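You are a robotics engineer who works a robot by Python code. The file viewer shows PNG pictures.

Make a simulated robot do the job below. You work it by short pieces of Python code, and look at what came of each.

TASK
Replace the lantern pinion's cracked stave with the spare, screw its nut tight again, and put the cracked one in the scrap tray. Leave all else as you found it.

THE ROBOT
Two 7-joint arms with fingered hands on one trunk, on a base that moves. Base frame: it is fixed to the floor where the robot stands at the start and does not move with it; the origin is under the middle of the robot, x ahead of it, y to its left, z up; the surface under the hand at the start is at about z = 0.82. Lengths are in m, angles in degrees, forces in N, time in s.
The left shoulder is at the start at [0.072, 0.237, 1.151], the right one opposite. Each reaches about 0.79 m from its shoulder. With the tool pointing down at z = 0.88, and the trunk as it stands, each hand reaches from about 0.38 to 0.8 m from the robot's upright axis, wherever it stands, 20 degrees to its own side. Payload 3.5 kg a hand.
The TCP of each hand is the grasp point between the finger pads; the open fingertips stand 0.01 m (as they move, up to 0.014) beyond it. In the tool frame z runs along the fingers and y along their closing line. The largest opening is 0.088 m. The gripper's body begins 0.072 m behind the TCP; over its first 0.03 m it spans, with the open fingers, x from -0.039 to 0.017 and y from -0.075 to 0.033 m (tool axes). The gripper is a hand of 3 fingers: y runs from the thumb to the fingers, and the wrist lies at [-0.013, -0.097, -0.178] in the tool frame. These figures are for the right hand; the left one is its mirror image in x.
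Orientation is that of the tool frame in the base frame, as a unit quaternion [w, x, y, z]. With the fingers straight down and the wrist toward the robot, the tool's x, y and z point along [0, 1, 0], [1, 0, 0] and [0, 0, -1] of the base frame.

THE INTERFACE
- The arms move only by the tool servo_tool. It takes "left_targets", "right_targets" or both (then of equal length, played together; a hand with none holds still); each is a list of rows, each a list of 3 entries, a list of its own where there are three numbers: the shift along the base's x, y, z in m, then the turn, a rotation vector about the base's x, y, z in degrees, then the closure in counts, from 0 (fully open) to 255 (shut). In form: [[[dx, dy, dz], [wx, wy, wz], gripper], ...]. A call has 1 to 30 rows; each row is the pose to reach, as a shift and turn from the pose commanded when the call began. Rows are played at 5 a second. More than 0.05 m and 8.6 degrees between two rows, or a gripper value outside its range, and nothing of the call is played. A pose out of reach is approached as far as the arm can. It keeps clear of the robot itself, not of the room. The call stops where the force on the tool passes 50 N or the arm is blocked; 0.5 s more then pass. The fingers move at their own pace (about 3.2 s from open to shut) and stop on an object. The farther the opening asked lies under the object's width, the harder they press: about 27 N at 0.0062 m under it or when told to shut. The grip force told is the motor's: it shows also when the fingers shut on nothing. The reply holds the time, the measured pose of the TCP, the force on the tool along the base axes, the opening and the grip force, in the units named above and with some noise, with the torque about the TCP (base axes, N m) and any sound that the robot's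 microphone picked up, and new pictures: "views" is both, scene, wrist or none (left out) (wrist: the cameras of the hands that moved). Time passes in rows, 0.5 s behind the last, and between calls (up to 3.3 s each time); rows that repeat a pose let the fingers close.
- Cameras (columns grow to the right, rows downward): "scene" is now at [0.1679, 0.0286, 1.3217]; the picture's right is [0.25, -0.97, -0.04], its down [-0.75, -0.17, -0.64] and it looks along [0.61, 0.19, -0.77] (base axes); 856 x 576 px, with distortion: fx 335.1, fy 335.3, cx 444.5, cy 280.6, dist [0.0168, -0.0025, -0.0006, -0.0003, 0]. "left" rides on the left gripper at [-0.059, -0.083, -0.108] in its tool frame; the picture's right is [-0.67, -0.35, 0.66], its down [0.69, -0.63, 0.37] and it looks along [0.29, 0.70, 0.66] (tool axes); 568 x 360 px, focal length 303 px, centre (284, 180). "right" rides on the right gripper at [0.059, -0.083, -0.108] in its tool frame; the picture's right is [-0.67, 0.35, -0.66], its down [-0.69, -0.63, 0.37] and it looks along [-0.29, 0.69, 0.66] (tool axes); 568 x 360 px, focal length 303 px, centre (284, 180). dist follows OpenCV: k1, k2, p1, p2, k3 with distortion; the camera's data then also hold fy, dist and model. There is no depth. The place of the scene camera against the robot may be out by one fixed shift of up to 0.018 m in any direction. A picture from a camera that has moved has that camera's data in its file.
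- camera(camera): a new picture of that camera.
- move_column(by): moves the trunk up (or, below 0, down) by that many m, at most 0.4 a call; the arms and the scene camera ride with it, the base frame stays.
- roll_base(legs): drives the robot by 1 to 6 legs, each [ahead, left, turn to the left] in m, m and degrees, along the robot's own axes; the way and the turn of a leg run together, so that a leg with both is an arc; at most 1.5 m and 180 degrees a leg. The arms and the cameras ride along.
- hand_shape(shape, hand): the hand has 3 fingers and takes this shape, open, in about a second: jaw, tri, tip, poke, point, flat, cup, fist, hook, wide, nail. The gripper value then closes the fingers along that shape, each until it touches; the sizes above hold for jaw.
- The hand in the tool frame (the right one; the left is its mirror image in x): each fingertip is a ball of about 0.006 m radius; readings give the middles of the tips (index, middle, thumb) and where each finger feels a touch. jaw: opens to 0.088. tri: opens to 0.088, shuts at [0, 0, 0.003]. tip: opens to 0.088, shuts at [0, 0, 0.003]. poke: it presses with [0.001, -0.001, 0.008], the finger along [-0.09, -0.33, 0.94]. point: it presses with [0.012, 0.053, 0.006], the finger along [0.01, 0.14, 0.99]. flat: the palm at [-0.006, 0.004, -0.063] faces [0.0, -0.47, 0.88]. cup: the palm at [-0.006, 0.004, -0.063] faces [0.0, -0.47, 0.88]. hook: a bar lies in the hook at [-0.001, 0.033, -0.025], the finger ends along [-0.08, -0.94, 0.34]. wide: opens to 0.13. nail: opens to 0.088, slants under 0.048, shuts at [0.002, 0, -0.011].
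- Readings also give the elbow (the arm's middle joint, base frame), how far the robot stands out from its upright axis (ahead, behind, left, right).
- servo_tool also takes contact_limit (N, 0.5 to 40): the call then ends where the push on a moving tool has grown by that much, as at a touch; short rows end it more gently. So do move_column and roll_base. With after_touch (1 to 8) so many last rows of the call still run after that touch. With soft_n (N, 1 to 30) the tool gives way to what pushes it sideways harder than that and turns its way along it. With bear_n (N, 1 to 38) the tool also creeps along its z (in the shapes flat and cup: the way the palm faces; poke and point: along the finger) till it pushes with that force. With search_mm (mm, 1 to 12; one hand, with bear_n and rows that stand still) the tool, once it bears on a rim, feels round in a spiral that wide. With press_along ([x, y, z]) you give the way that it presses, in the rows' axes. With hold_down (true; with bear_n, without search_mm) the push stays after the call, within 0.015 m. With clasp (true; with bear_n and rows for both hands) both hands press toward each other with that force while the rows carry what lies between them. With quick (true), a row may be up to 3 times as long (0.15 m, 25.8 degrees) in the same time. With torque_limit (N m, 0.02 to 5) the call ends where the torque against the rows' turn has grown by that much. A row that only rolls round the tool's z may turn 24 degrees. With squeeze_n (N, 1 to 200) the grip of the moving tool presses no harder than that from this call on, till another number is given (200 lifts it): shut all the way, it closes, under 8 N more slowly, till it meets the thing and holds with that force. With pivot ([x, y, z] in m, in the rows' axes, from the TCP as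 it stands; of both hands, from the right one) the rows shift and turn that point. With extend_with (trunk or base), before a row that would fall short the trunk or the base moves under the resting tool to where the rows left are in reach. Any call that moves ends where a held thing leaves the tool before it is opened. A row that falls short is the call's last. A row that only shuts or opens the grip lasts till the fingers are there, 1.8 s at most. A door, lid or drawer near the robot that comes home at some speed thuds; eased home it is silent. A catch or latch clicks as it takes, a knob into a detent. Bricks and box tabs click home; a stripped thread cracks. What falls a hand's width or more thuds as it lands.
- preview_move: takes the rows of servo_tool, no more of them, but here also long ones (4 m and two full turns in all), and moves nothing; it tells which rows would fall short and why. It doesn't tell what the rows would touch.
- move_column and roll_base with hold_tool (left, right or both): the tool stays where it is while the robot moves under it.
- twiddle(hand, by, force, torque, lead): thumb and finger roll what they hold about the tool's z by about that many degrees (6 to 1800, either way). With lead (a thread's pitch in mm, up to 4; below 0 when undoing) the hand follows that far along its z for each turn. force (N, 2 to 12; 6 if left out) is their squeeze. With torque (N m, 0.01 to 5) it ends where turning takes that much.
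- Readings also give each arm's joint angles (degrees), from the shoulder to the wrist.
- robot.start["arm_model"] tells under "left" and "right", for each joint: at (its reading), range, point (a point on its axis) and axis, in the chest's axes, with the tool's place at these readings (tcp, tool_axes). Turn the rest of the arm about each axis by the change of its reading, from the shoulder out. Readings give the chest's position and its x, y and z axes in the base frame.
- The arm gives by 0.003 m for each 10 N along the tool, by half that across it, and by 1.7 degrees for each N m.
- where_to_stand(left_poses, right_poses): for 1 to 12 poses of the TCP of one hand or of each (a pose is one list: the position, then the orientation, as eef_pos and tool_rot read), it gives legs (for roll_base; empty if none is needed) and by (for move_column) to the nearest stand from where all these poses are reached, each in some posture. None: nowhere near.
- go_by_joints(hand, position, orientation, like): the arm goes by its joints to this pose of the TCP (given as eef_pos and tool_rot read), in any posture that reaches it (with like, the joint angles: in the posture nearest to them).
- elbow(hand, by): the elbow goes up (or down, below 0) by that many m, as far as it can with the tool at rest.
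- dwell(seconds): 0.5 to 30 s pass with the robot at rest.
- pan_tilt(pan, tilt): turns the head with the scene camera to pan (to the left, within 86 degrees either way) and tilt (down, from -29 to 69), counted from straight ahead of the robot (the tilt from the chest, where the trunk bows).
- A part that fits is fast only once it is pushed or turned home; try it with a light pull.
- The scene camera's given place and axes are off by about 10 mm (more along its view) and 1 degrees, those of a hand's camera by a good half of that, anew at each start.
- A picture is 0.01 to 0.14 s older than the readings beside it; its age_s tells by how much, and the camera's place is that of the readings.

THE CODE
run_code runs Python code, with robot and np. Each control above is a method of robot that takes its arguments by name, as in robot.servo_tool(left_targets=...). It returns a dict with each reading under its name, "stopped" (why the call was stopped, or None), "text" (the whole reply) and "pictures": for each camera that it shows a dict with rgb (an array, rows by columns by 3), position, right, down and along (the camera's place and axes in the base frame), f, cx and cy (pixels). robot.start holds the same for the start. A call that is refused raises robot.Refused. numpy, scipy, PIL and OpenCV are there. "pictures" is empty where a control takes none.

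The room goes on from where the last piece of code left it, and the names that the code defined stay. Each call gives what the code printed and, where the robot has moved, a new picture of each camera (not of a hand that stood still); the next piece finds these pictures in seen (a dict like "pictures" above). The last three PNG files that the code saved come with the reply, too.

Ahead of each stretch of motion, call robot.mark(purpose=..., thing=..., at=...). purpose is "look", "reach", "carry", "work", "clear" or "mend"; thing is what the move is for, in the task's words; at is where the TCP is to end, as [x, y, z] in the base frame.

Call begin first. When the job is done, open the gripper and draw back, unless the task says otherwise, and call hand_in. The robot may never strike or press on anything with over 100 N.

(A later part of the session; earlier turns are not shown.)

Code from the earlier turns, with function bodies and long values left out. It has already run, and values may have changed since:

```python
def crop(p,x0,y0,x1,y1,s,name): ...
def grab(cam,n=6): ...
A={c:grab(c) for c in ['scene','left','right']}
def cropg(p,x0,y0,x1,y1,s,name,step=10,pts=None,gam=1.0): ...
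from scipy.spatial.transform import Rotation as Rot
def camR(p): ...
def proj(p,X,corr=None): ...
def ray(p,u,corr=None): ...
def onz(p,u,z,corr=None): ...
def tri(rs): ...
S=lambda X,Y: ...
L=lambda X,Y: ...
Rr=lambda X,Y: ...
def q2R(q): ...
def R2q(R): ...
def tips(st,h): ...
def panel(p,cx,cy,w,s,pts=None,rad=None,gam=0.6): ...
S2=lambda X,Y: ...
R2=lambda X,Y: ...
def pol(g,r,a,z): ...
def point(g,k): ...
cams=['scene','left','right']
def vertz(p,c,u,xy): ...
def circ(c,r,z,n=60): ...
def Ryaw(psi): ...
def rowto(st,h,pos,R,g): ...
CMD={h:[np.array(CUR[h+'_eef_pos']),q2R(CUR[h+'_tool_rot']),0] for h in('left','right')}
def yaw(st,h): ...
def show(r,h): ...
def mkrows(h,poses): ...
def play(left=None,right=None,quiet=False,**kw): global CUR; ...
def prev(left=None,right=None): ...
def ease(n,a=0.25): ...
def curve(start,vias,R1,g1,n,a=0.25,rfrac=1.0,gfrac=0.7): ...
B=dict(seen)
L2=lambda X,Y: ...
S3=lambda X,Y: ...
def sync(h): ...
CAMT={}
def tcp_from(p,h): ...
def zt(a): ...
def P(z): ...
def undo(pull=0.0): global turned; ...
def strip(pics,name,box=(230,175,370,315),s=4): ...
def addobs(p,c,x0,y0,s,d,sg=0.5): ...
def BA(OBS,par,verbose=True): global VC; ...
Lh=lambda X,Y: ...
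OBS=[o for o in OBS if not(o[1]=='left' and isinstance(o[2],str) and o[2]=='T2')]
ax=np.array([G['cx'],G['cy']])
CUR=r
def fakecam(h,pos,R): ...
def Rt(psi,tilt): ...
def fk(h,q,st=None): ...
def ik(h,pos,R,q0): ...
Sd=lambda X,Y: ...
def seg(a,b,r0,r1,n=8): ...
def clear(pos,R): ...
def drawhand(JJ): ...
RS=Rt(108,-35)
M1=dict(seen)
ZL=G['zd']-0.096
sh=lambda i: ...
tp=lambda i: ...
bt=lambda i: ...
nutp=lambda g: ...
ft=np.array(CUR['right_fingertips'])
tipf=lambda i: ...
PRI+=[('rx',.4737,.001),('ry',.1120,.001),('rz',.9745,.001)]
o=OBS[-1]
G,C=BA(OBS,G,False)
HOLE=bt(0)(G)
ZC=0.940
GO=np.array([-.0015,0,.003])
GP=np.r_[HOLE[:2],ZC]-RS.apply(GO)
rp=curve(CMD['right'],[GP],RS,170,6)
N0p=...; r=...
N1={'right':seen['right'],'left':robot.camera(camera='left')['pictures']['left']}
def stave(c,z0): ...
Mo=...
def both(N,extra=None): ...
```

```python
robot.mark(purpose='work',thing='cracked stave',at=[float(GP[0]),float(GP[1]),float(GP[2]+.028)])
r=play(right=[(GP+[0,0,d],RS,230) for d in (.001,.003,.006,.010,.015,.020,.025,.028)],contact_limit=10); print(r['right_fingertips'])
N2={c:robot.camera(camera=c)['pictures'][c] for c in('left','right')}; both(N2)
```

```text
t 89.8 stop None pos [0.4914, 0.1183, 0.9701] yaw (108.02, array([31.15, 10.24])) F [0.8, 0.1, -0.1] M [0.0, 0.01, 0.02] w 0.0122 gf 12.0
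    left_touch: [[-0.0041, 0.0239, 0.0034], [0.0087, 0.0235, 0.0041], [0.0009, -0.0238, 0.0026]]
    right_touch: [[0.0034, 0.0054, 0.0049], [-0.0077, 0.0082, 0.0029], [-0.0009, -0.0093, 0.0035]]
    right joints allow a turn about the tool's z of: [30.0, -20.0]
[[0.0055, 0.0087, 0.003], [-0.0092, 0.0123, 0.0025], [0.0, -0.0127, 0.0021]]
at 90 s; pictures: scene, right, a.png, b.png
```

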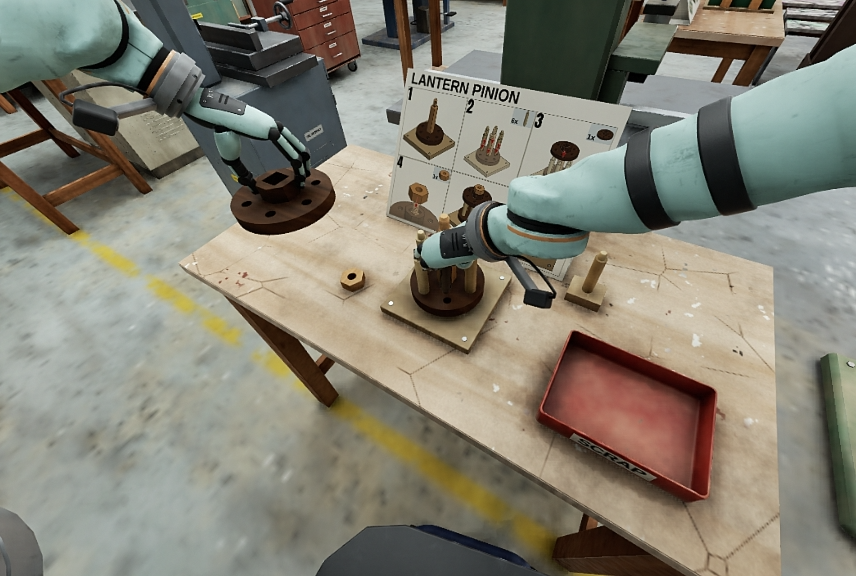

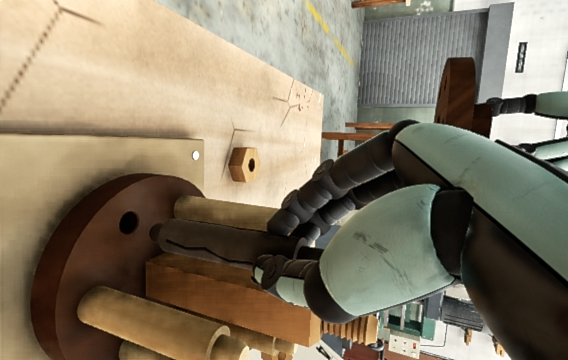

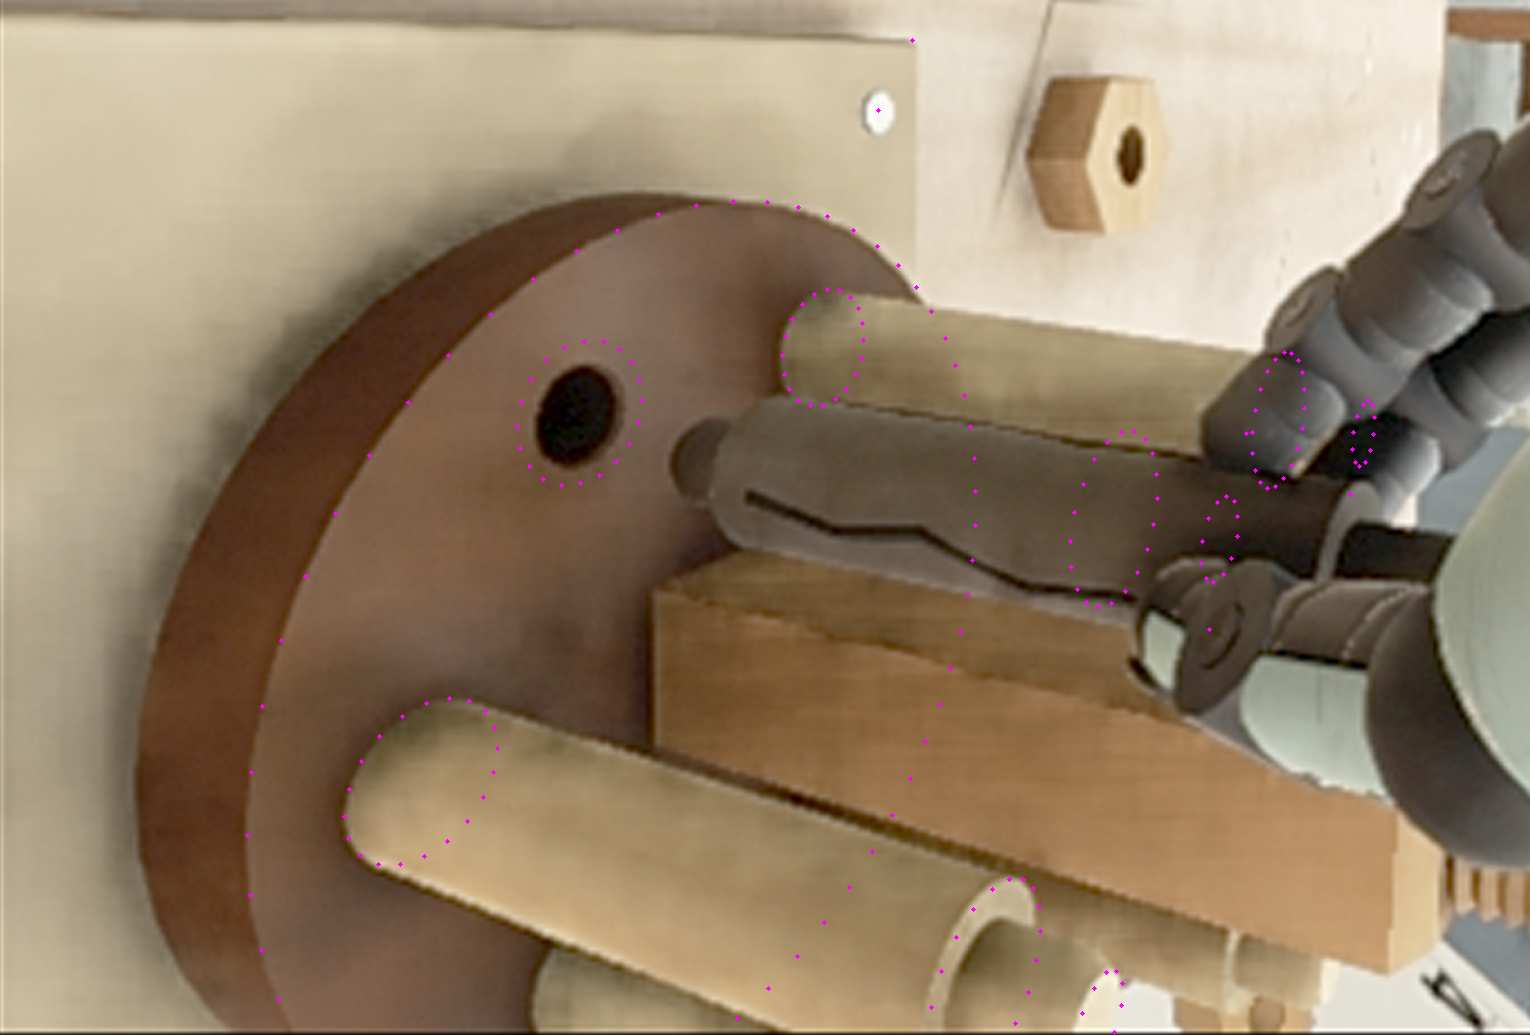

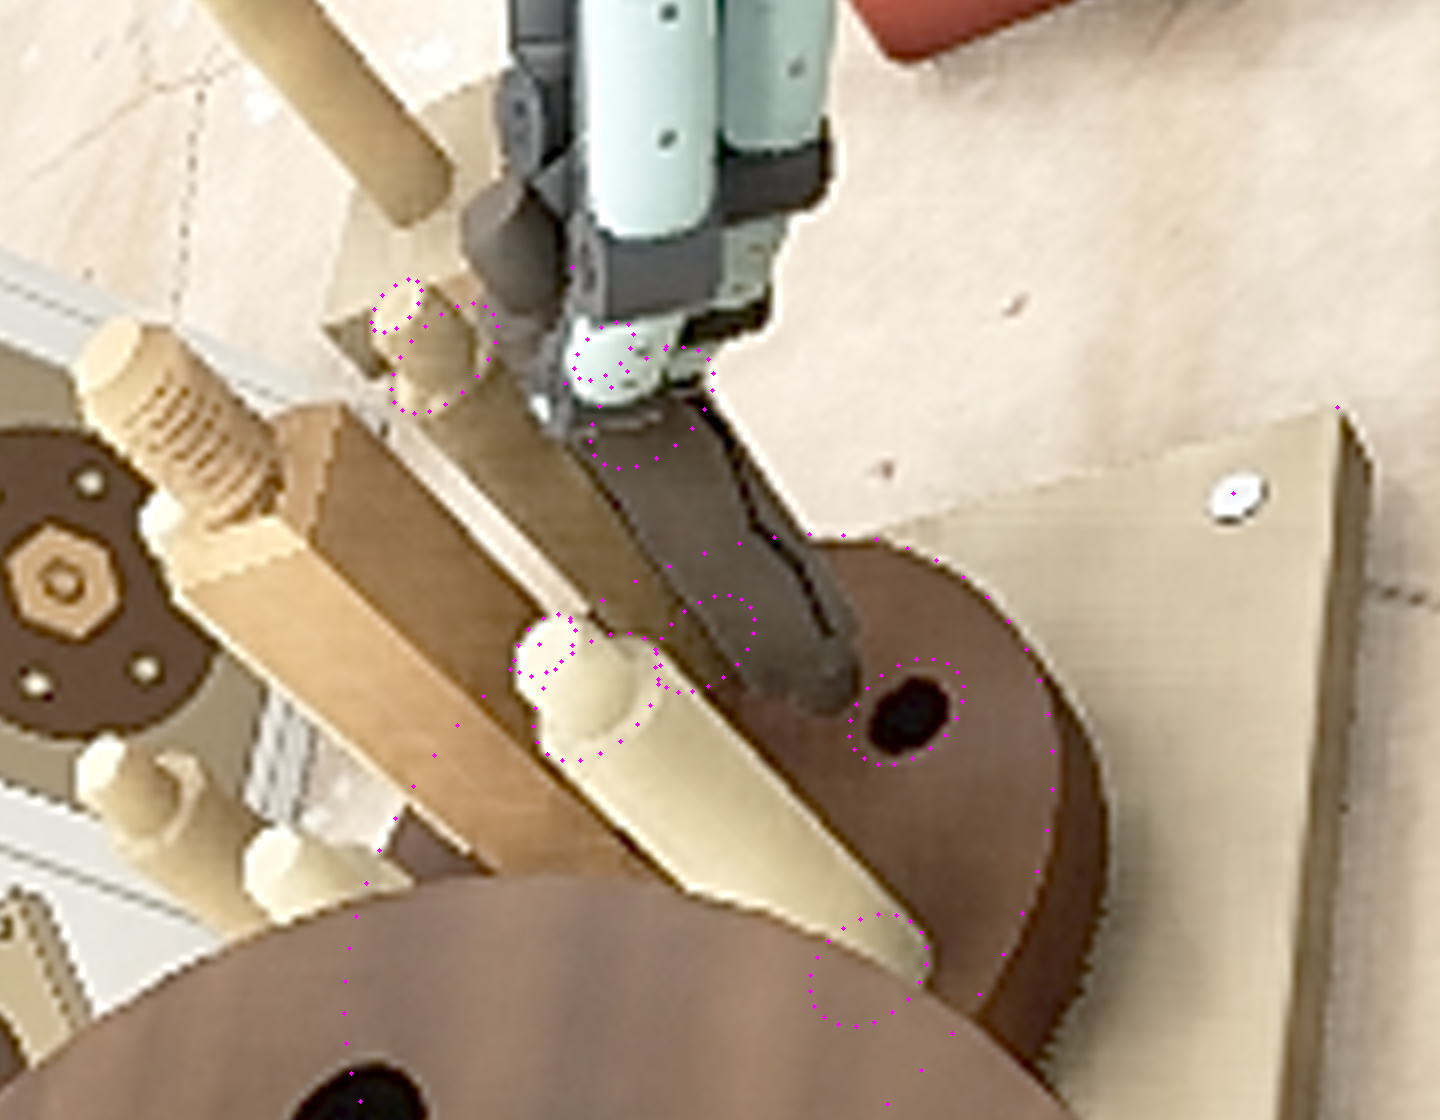

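```python
TC=[]
for us,ul in [((572,331),(308,160)),((716,389),(264,98)),((706,499),(320,34)),((537,413),(386,76))]:
    X,e=tri([ray(A['scene'],us,C['scene']),ray(B['left'],ul,C['left'])]); TC.append(X); print(X,np.array(e))
TC=np.array(TC); tc=TC.mean(0); print(tc)
c0=CMD['right']; out=np.array([np.cos(np.radians(195)),np.sin(np.radians(195)),0])
SV=np.array([np.sin(np.radians(33)),0,np.cos(np.radians(33))])
for psi,tilt in [(-14,48),(0,48),(15,48),(-30,48),(-14,35),(-14,20),(76,-80)]:
    R=Rt(psi,tilt); mid=R.apply(GO+SV*0.029); pos=np.r_[tc[:2]-mid[:2],0.862]
    rp=curve(c0,[c0[0]+out*.07+[0,0,.03],np.r_[pos[:2],1.03],pos],R,230,22,a=.2)
    print(psi,tilt,pos,R.apply(SV)); prev(right=rp)
```

```text
[ 0.4948 -0.0888  0.856 ] [0.0002 0.0002]
[ 0.444  -0.2774  0.8601] [0.0017 0.0017]
[ 0.3031 -0.2409  0.8563] [0.0012 0.0012]
[ 0.352  -0.0492  0.8596] [0.0026 0.0026]
[ 0.3985 -0.1641  0.858 ]
-14 48 [ 0.3912 -0.1931  0.862 ] [ 0.2389  0.9583 -0.1564]
every row is in reach
right fingertips at the last pose, as now bent (base frame): [[0.4, -0.19, 0.864], [0.401, -0.2, 0.854], [0.378, -0.189, 0.861]]
0 48 [ 0.3985 -0.1939  0.862 ] [ 0.      0.9877 -0.1564]
every row is in reach
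right fingertips at the last pose, as now bent (base frame): [[0.406, -0.189, 0.864], [0.409, -0.198, 0.854], [0.384, -0.193, 0.861]]
15 48 [ 0.4062 -0.1929  0.862 ] [-0.2556  0.954  -0.1564]
every row is in reach
right fingertips at the last pose, as now bent (base frame): [[0.412, -0.185, 0.864], [0.418, -0.194, 0.854], [0.392, -0.195, 0.861]]
-30 48 [ 0.3835 -0.1899  0.862 ] [ 0.4938  0.8554 -0.1564]
right hand would fall short: row 10, 11, 12, 13, 14, 15, 16, 17, 18, 19, 20, 21, 22 (row 10: joint 4, 5 at its end (1 is at the shoulder); short by 0.009 m and 2.0 degrees; another posture of the arm reaches the last pose; with extend_with the robot looks for a place from which the rows are in reach)
right fingertips at the last pose, as now bent (base frame): [[0.393, -0.19, 0.864], [0.391, -0.2, 0.854], [0.372, -0.183, 0.861]]
-14 35 [ 0.3919 -0.1906  0.862 ] [ 0.2243  0.8996 -0.3746]
right hand would fall short: row 12, 13, 14, 15, 16, 17, 18, 19, 20, 21, 22 (row 12: joint 4, 7 at its end (1 is at the shoulder); short by 0.011 m and 3.0 degrees; another posture of the arm reaches the last pose; with extend_with the robot looks for a place from which the rows are in reach)
right fingertips at the last pose, as now bent (base frame): [[0.401, -0.188, 0.863], [0.401, -0.199, 0.855], [0.378, -0.187, 0.861]]
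-14 20 [ 0.393  -0.1862  0.862 ] [ 0.1932  0.7749 -0.6018]
right hand would fall short: row 11, 12, 13, 14, 15, 16, 17, 18, 19, 20, 21, 22 (row 11: joint 4, 5 at its end (1 is at the shoulder); short by 0.01 m and 2.0 degrees; another posture of the arm reaches the last pose; with extend_with the robot looks for a place from which the rows are in reach)
right fingertips at the last pose, as now bent (base frame): [[0.402, -0.183, 0.861], [0.402, -0.197, 0.856], [0.379, -0.183, 0.86]]
76 -80 [ 0.3748 -0.1582  0.862 ] [ 0.7096 -0.1769 -0.682 ]
right hand would fall short: row 8, 9, 10, 11, 12, 13, 14, 15, 16, 17, 18, 19, 20, 21, 22 (row 8: joint 5, 7 at its end (1 is at the shoulder); short by 0.013 m and 2.0 degrees; another posture of the arm reaches the last pose; with extend_with the robot looks for a place from which the rows are in reach)
right fingertips at the last pose, as now bent (base frame): [[0.378, -0.15, 0.857], [0.381, -0.148, 0.871], [0.372, -0.172, 0.862]]
at 90 s; pictures: scene
```

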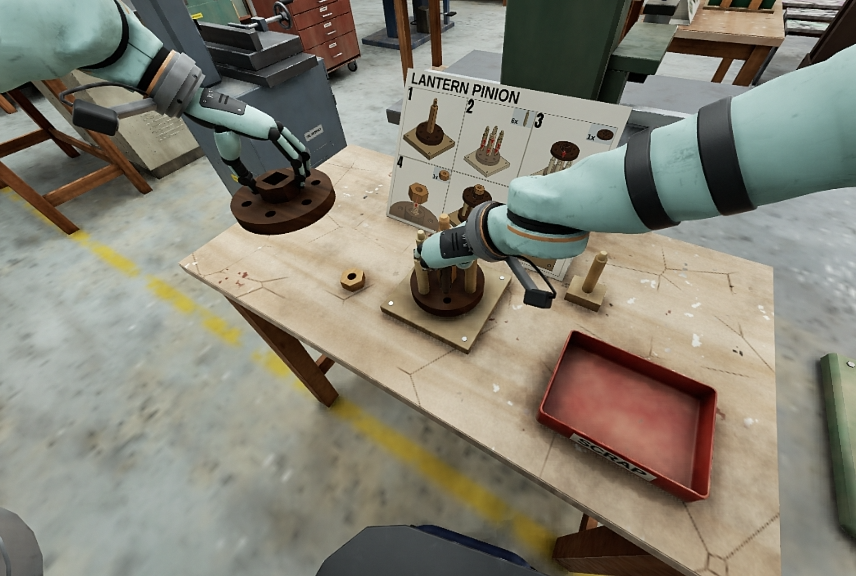

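```python
def curve2(start,vias,R1,g1,n,r0=0.,r1=1.,**kw):
    pp=curve(start,vias,R1,g1,n,**kw); rv=(R1*start[1].inv()).as_rotvec()
    i0=int(round(r0*n)); i1=int(round(r1*n)); e=np.r_[np.zeros(i0),ease(i1-i0,0.12),np.ones(n-i1)]
    return [(p,Rot.from_rotvec(rv*k)*start[1],g) for (p,_,g),k in zip(pp,e)]
def stave_clear(pp):
    out=[]
    for p,R,g in pp:
        X=p+R.apply(GO+np.outer(np.linspace(-.023,.081,12),SV)); d=1
        for c,rr,zt_ in [(point(G,'H%d'%i)[:2],.01,.965) for i in range(1,6)]+[(ax,.017,1.013),(np.array([G['sx'],G['sy']]),.01,.935)]:
            d=min(d,np.hypot(np.maximum(0,np.linalg.norm(X[:,:2]-c,axis=1)-rr),np.maximum(0,X[:,2]-zt_)).min()-.01)
        out.append((round(float(d),3),round(float(X[:,2].min()),3)))
    return out
RT=Rt(15,48); TPOS=np.array([0.404,-0.190,0.860])
rp=curve2(c0,[c0[0]+out*.085+[0,0,.02],np.r_[TPOS[:2],0.99],TPOS],RT,230,22,r0=0.14,r1=0.96,a=.2)
print(np.degrees((RT*RS.inv()).magnitude()),stave_clear(rp))
t=robot.preview_move(right_targets=mkrows('right',rp))['text']; print(t)
if t.startswith('every') and min(d for d,_ in stave_clear(rp))>0.012:
    robot.mark(purpose='carry',thing='cracked stave',at=[0.404,-0.190,0.848])
    r=play(right=rp); print(r['right_joint angles'])
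```

```text
117.93193849792054 [(0.019, 0.888), (0.027, 0.89), (0.04, 0.893), (0.057, 0.898), (0.075, 0.902), (0.088, 0.905), (0.101, 0.908), (0.116, 0.911), (0.132, 0.915), (0.15, 0.918), (0.167, 0.923), (0.174, 0.926), (0.173, 0.929), (0.175, 0.929), (0.179, 0.926), (0.185, 0.916), (0.189, 0.899), (0.19, 0.879), (0.19, 0.865), (0.189, 0.855), (0.189, 0.847), (0.189, 0.844)]
every row is in reach
right fingertips at the last pose, as now bent (base frame): [[0.41, -0.183, 0.862], [0.415, -0.191, 0.852], [0.39, -0.192, 0.859]]
t 95.2 stop None pos [0.4025, -0.1908, 0.8606] yaw (15.2, array([-11.12,  40.83])) F [-0.5, -0.1, 0.5] M [-0.02, 0.0, -0.01] w 0.012 gf 13.6
    left_touch: [[-0.0055, 0.024, 0.0026], [0.0103, 0.0239, 0.0037], [-0.0006, -0.0241, 0.0032]]
    right_touch: [[0.0027, 0.0059, 0.0024], [-0.0094, 0.0079, 0.0022], [-0.0007, -0.0082, 0.0023]]
    right joints allow a turn about the tool's z of: [0.0, -170.0]
[82.5, 84.5, -116.6, 119.8, -109.8, -15.6, -110.5]
at 95 s; pictures: scene, right
```

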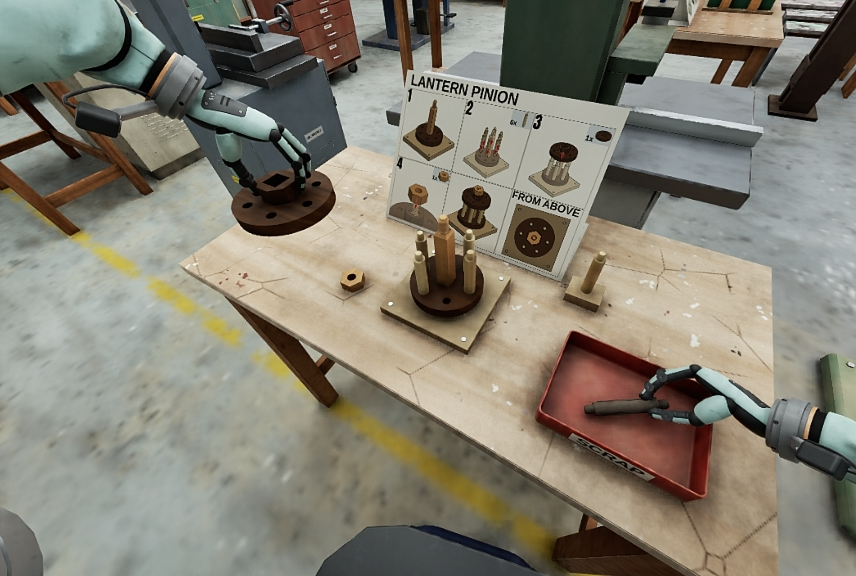

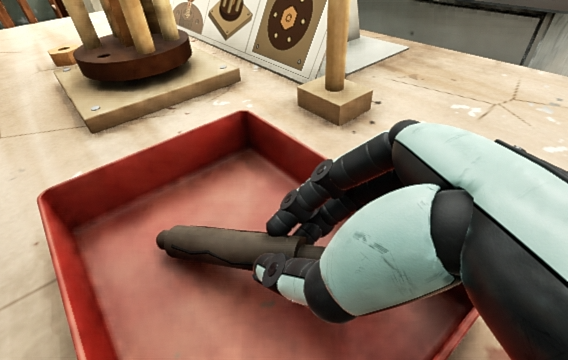

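```python
Q0=dict(seen)
r=play(right=[(TPOS-[0,0,d],RT,230) for d in (.003,.007,.010,.013,.015)],contact_limit=2.5)
robot.mark(purpose='clear',thing='cracked stave',at=[float(v) for v in CMD['right'][0]])
r=play(right=[(CMD['right'][0],CMD['right'][1],150)])
SP=np.array([G['sx'],G['sy'],G['zb']+0.0688])
for psi in (108,90,70,50):
    R=Rt(psi,-36); pos=SP-R.apply(GO); pre=pos-R.apply([0,0,.04])
    rp=curve2(CMD['right'],[CMD['right'][0]+[0,0,.14],pre+[-.02,-.01,.04],pre],R,160,20,r0=.1,r1=1,a=.2)+[(pos,R,160),(pos+[0,0,.06],R,160)]
    rp+=curve([pos+[0,0,.06],R,160],[GP+out*.07+[0,0,.04],GP+[0,0,.03]],RS,160,7)
    print(psi,robot.preview_move(right_targets=mkrows('right',rp))['text'].split('\n')[0])
```

```text
t 96.7 stop None pos [0.4034, -0.19, 0.8457] yaw (15.1, array([-11.03,  40.93])) F [0.2, 0.1, 0.4] M [0.05, 0.01, -0.01] w 0.0116 gf 14.3
    left_touch: [[-0.006, 0.0239, 0.0031], [0.0097, 0.0235, 0.0045], [0.0001, -0.0242, 0.0026]]
    right_touch: [[0.0028, 0.006, 0.0038], [-0.007, 0.0091, 0.0022], [-0.0001, -0.0094, 0.0021]]
    right joints allow a turn about the tool's z of: [0.0, -170.0]
t 98.1 stop None pos [0.4035, -0.19, 0.8456] yaw (15.14, array([-10.98,  40.86])) F [0.9, -0.5, -1.0] M [0.01, -0.01, -0.01] w 0.0355 gf 0.0
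    left_mean force: [-0.08, -0.33, -1.66]
    left_touch: [[-0.0061, 0.0234, 0.0021], [0.0104, 0.0241, 0.004], [-0.0001, -0.0239, 0.0026]]
    right_mean force: [0.12, -0.2, 0.26]
    right joints allow a turn about the tool's z of: [0.0, -170.0]
108 every row is in reach
90 every row is in reach
70 every row is in reach
50 every row is in reach
at 98 s; pictures: scene, right
```

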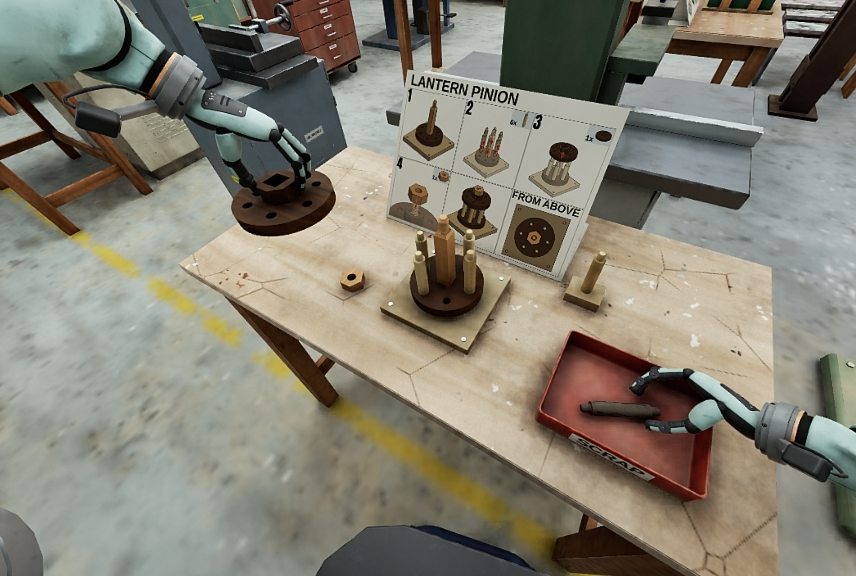

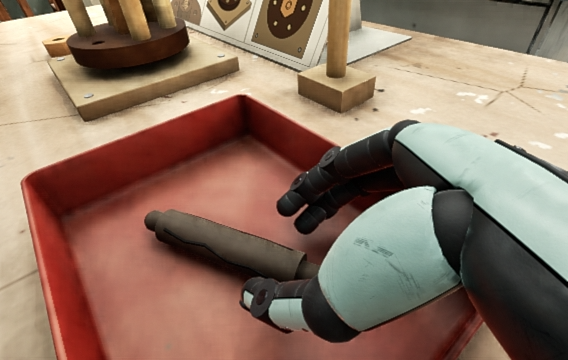

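```python
RG=Rt(108,-36); SG=SP-RG.apply(GO); pre=SG-RG.apply([0,0,.035])
rp=curve2(CMD['right'],[CMD['right'][0]+[0,0,.14],pre+[-.025,-.01,.04],pre],RG,160,21,r0=.1,r1=1,a=.2)
robot.mark(purpose='reach',thing='spare stave',at=[float(v) for v in SG])
r=play(right=rp); print(pre,r['right_joint angles'])
Q1={c:robot.camera(camera=c)['pictures'][c] for c in cams}
print(tcp_from(Q1['right'],'right')[0])
def sparev(Q):
    M_=np.vstack([stave([G['sx'],G['sy']],G['zb']),tips(CUR,'right')]+[point(G,k) for k in('B0','B1','B2','T0','T1')])
    cropg(Q['right'],60,140,340,330,5,'a.png',gam=0.8,pts=proj(Q['right'],M_,C['right']),step=0)
    cropg(Q['left'],270,0,360,80,12,'b.png',gam=0.8,pts=proj(Q['left'],M_,C['left']),step=0)
    cropg(Q['scene'],550,215,650,320,10,'c.png',gam=0.8,pts=proj(Q['scene'],M_,C['scene']),step=0)
sparev(Q1)
```

```text
t 103.2 stop None pos [0.5753, -0.1203, 0.9415] yaw (107.93, array([31.9 , 10.43])) F [0.2, 0.6, 0.6] M [-0.01, 0.0, -0.01] w 0.0331 gf 0.1
    left_touch: [[-0.0062, 0.0238, 0.0028], [0.01, 0.0237, 0.0044], [0.0002, -0.0238, 0.0024]]
    right joints allow a turn about the tool's z of: [60.0, -50.0]
[ 0.5767 -0.1196  0.9405] [115.9, 56.3, -129.7, 93.7, -154.4, -26.2, -143.7]
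[ 0.5765 -0.1206  0.9409]
at 103 s; pictures: scene, right, a.png, b.png, c.png
```

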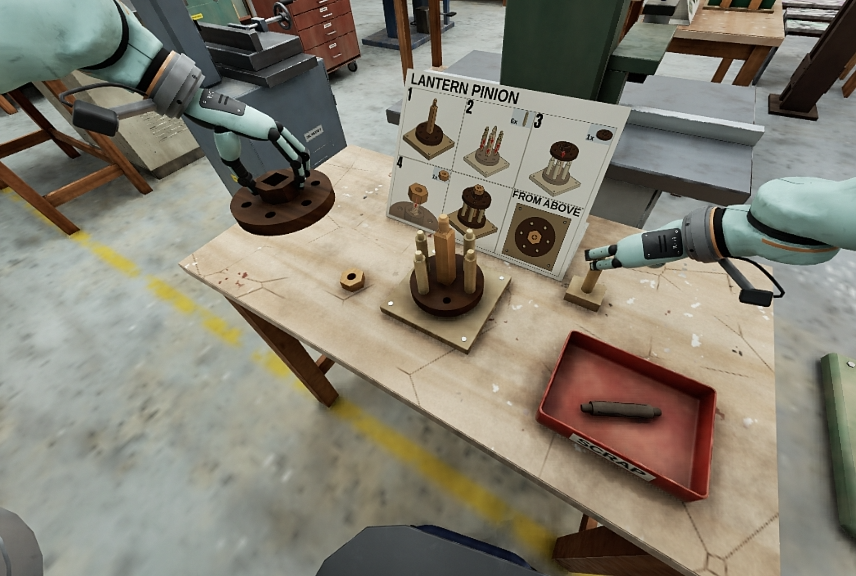

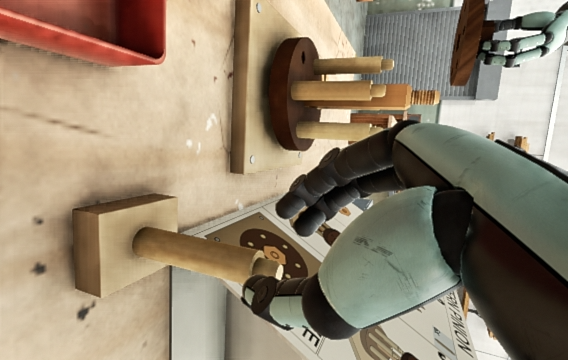

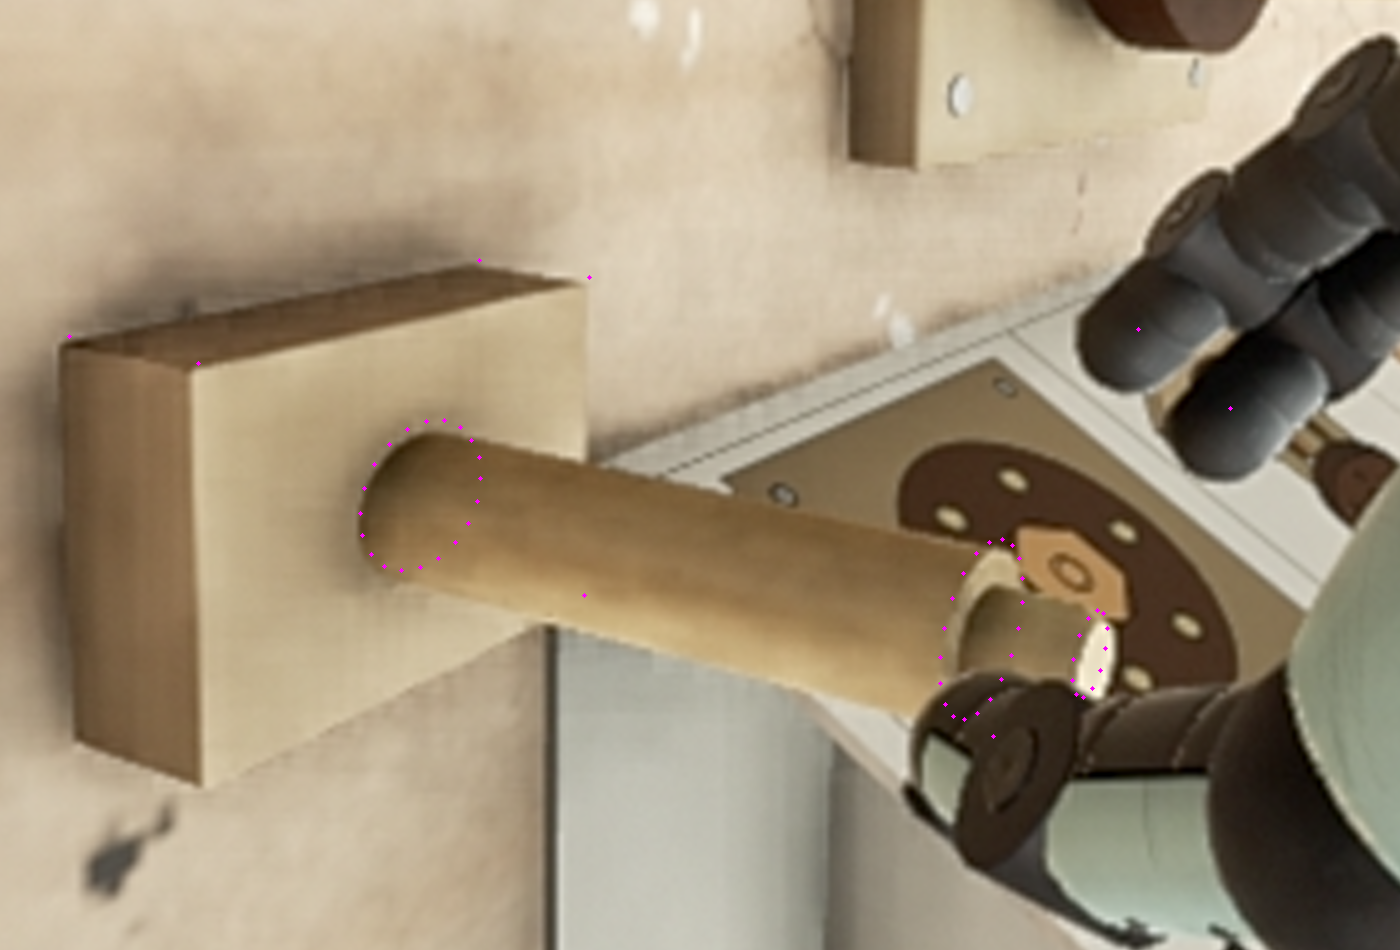

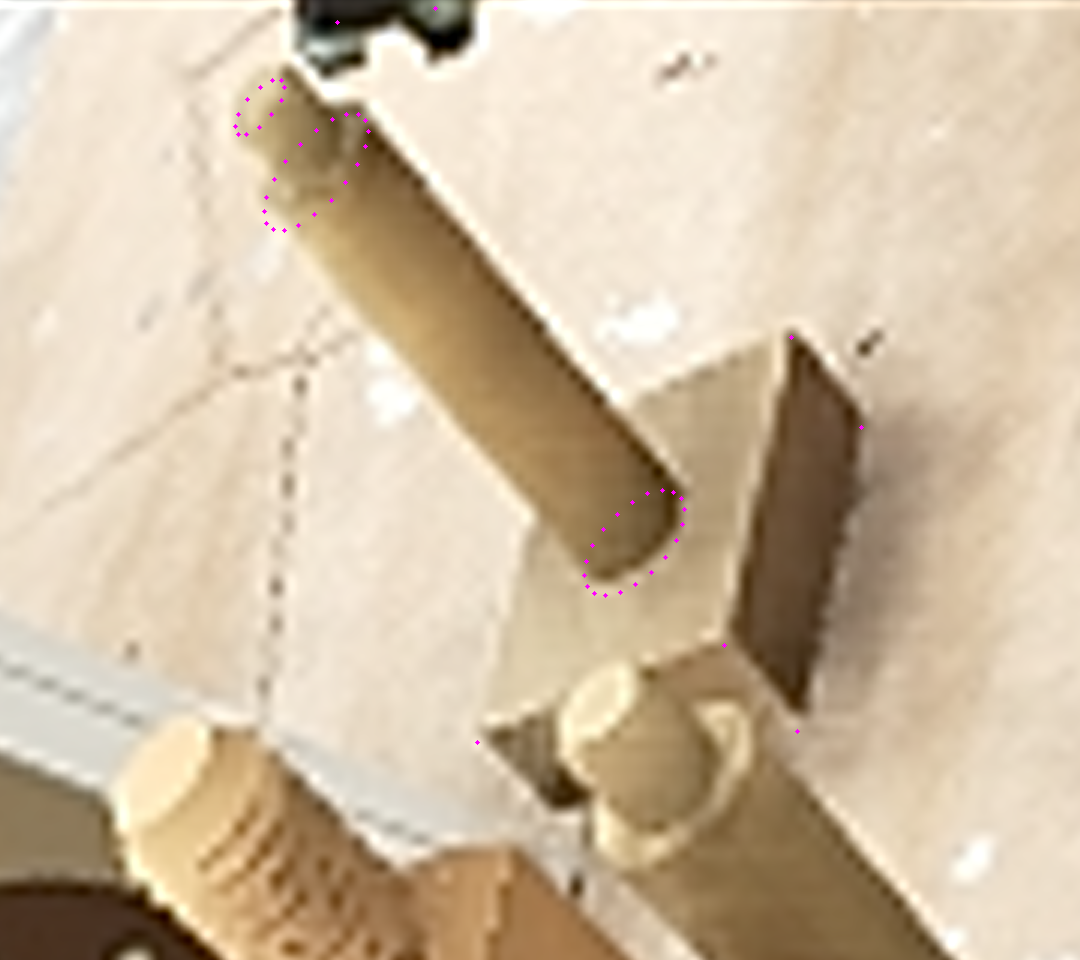

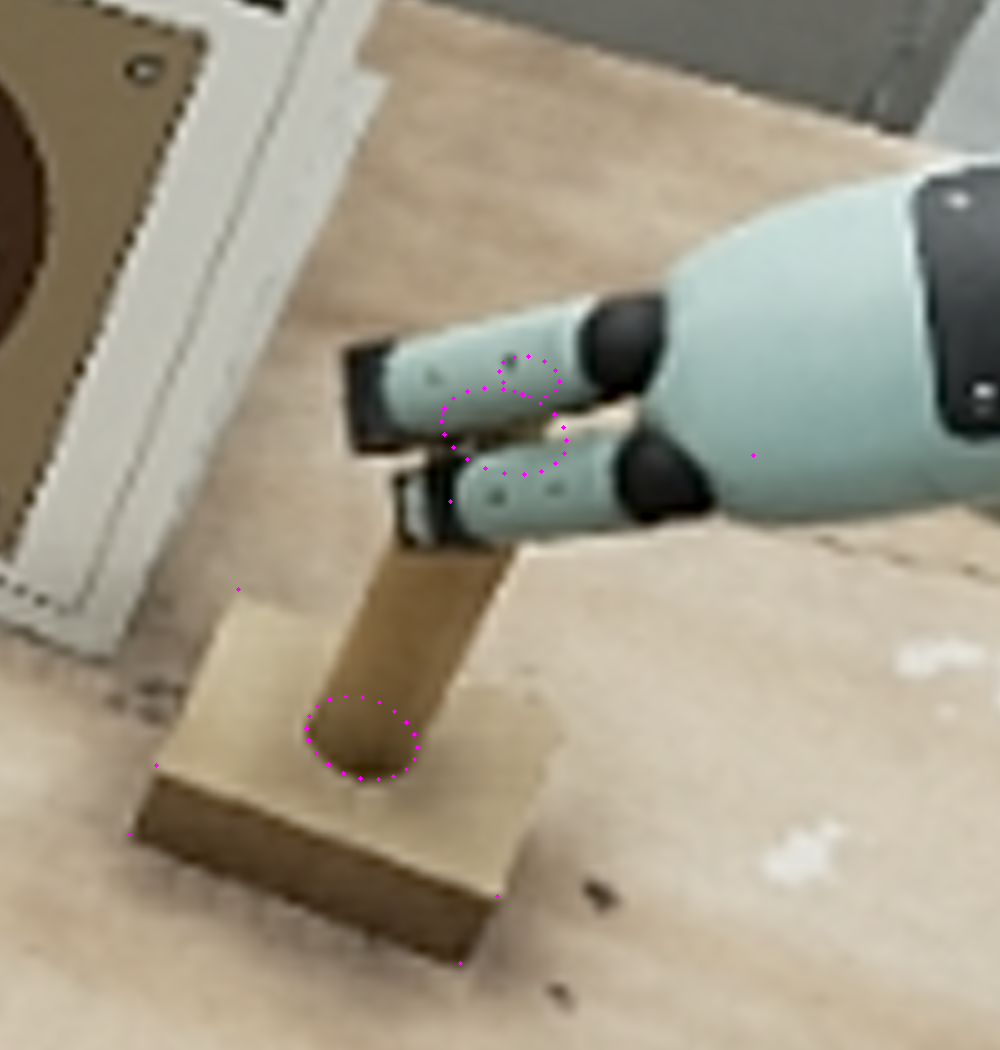

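```python
CMD['right'][0]=CMD['right'][0]+[-.001,-.0007,.0008]
inw=np.array([np.cos(np.radians(18)),np.sin(np.radians(18)),0])
SG2=SG+inw*0.0012
r=play(right=curve(CMD['right'],[SG2],RG,168,6),contact_limit=4)
if not r['stopped']:
    r=play(right=[(SG2,RG,231)]*2,squeeze_n=18); print(SG2,r['right_fingertips'])
Q2={c:robot.camera(camera=c)['pictures'][c] for c in cams}; sparev(Q2)
```

```text
t 105.4 stop None pos [0.5972, -0.1128, 0.9119] yaw (107.93, array([31.9 , 10.43])) F [-0.5, -0.1, 0.1] M [-0.01, -0.02, -0.02] w 0.0313 gf 0.0
    left_touch: [[-0.0043, 0.0236, 0.0033], [0.0087, 0.0235, 0.0041], [-0.0002, -0.0239, 0.0033]]
    right joints allow a turn about the tool's z of: [60.0, -50.0]
t 106.7 stop None pos [0.5972, -0.113, 0.9119] yaw (107.93, array([31.9 , 10.43])) F [0.5, 0.0, 0.5] M [0.04, 0.03, -0.03] w 0.014 gf 17.8
    left_mean force: [0.16, -0.11, -1.42]
    left_touch: [[-0.0044, 0.0236, 0.0026], [0.009, 0.0232, 0.0035], [0.0005, -0.0234, 0.0017]]
    right_mean force: [-0.07, 0.04, -0.04]
    right_touch: [[0.0026, 0.0089, 0.0028], [-0.0067, 0.0082, 0.001], [-0.0001, -0.009, 0.0006]]
    right joints allow a turn about the tool's z of: [60.0, -50.0]
[ 0.5974 -0.1129  0.9122] [[0.0046, 0.0118, 0.0033], [-0.0105, 0.0114, 0.0016], [-0.001, -0.0137, 0.0021]]
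at 107 s; pictures: scene, right, a.png, b.png, c.png
```

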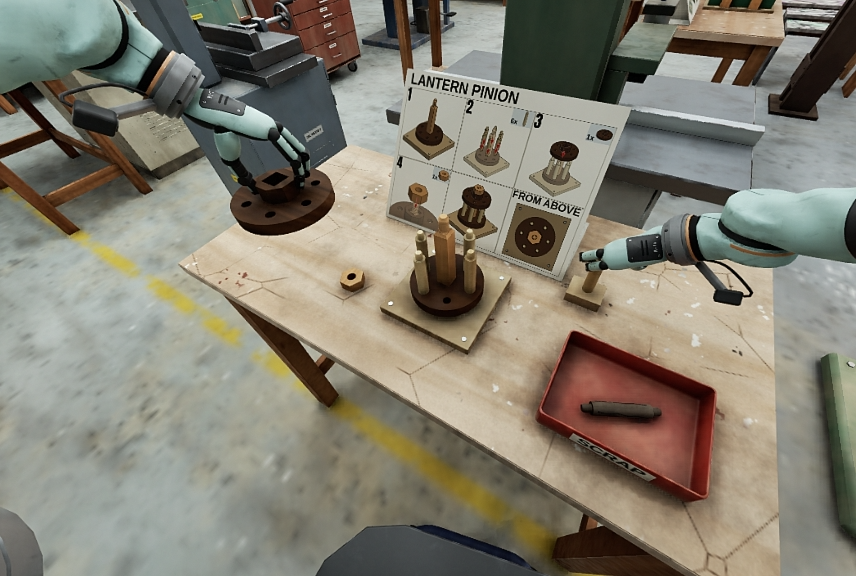

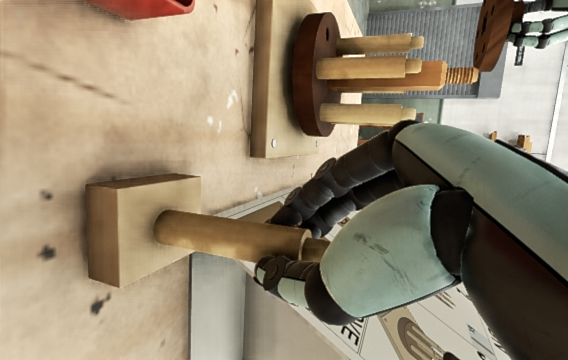

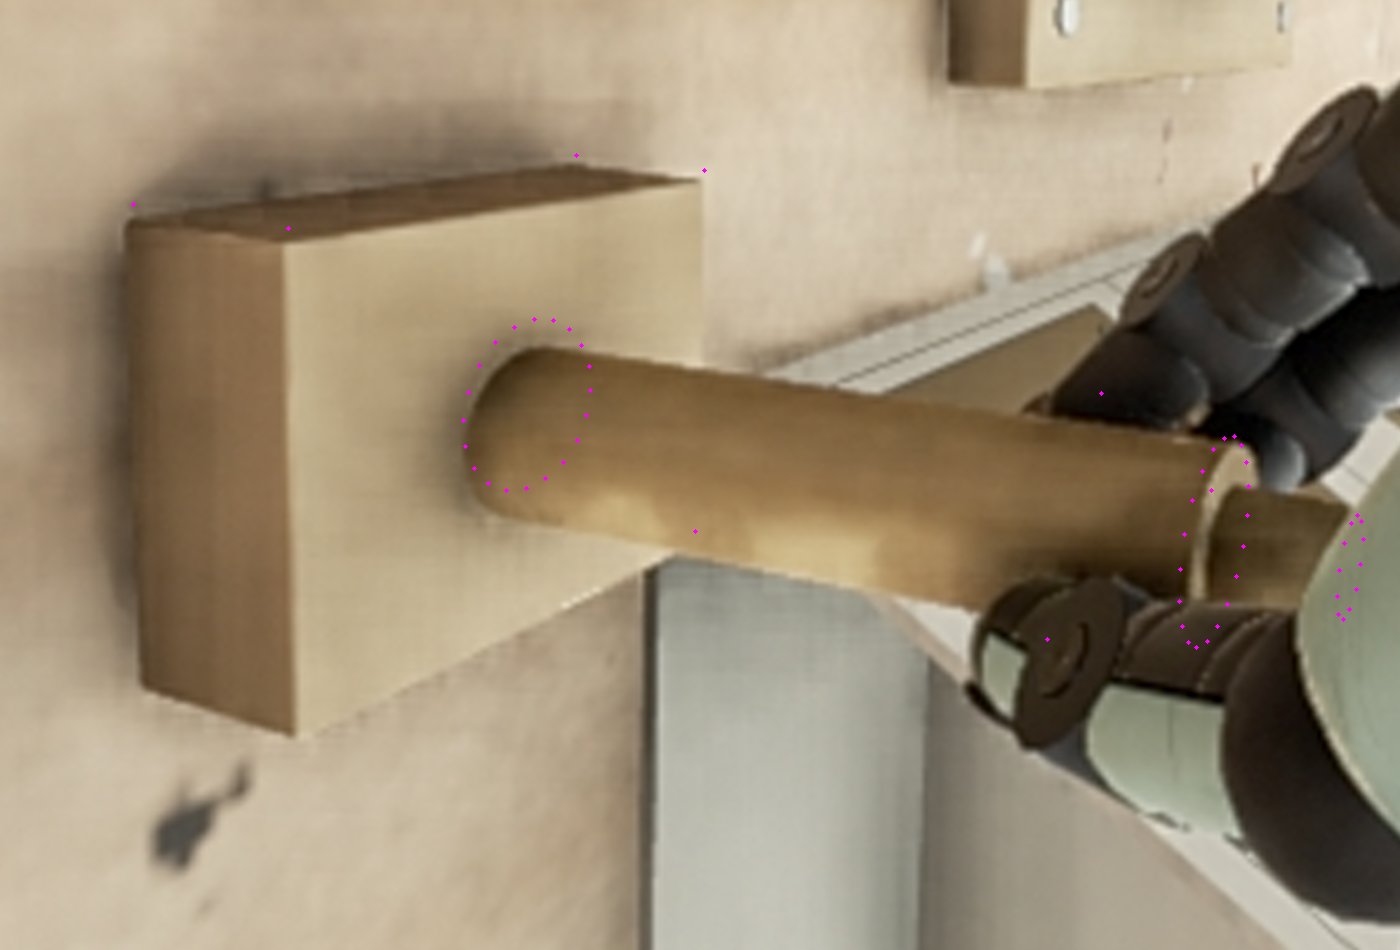

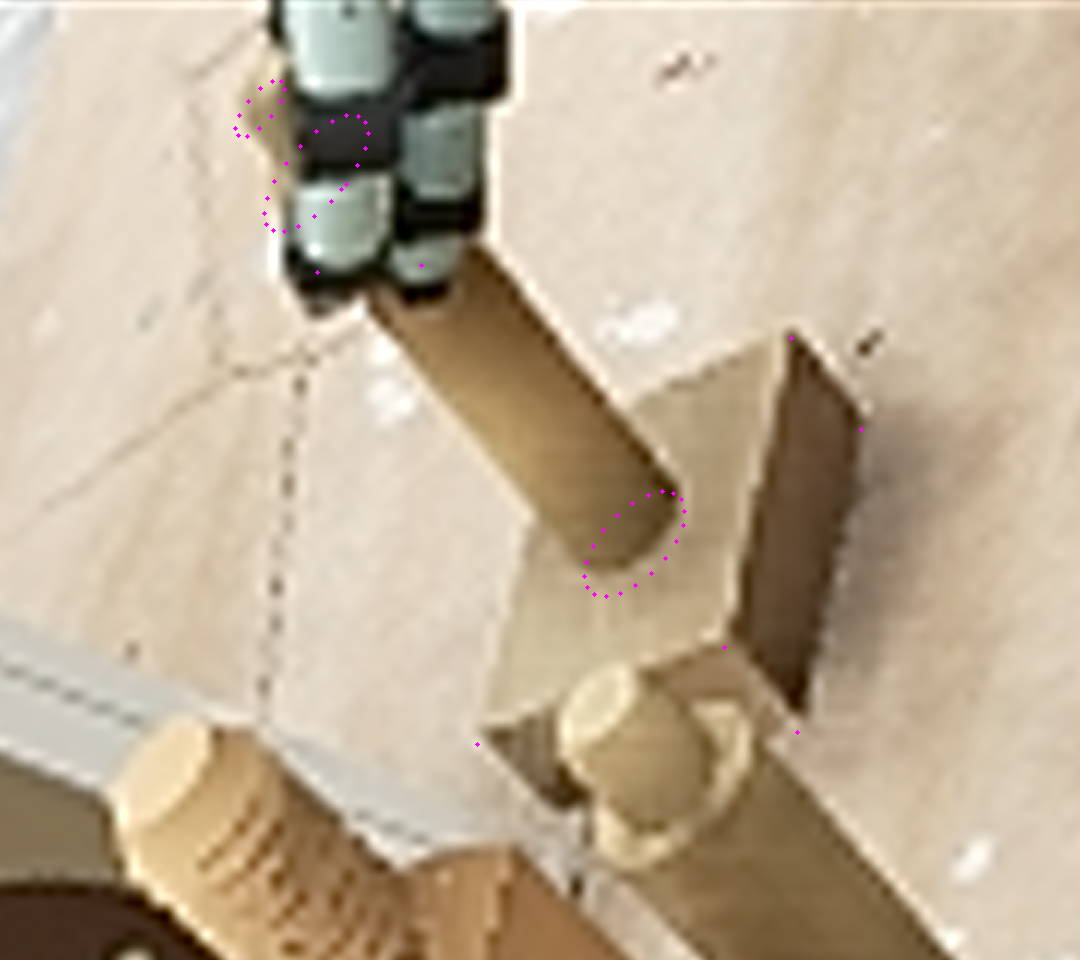

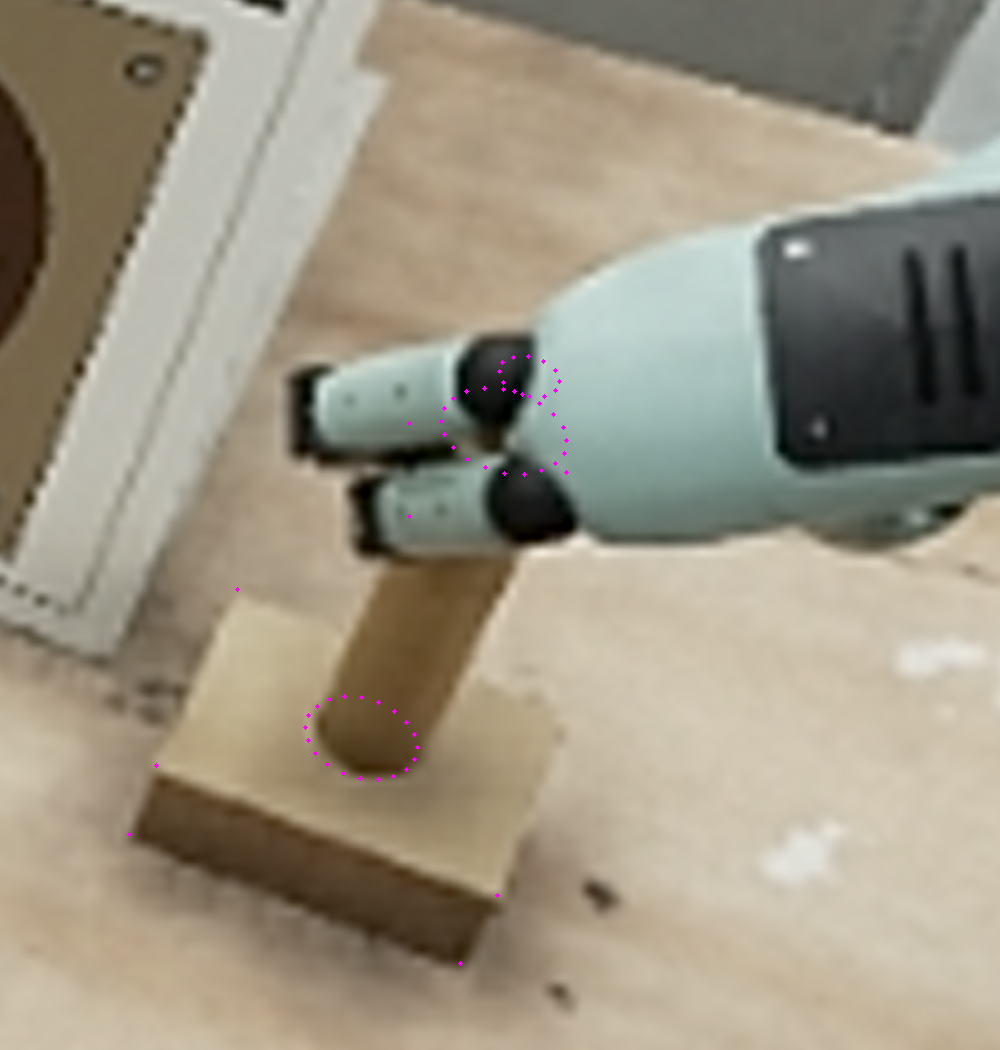

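```python
robot.mark(purpose='carry',thing='spare stave',at=[float(v) for v in GP])
r=play(right=[(SG2+[0,0,d],RG,231) for d in (.001,.003,.006,.010,.015,.020,.025)],contact_limit=8)
Q3={c:robot.camera(camera=c)['pictures'][c] for c in cams}; sparev(Q3)
```

```text
t 108.5 stop None pos [0.5965, -0.1115, 0.9374] yaw (107.93, array([31.99, 10.44])) F [-0.4, -0.2, 0.1] M [0.01, 0.01, -0.01] w 0.0147 gf 12.9
    left_touch: [[-0.0044, 0.0242, 0.0029], [0.0093, 0.0247, 0.004], [-0.0003, -0.0239, 0.0013]]
    right_touch: [[0.0055, 0.0097, 0.0036], [-0.0062, 0.0074, 0.001], [-0.0006, -0.0092, 0.0004]]
    right joints allow a turn about the tool's z of: [60.0, -50.0]
at 109 s; pictures: scene, right, a.png, b.png, c.png
```

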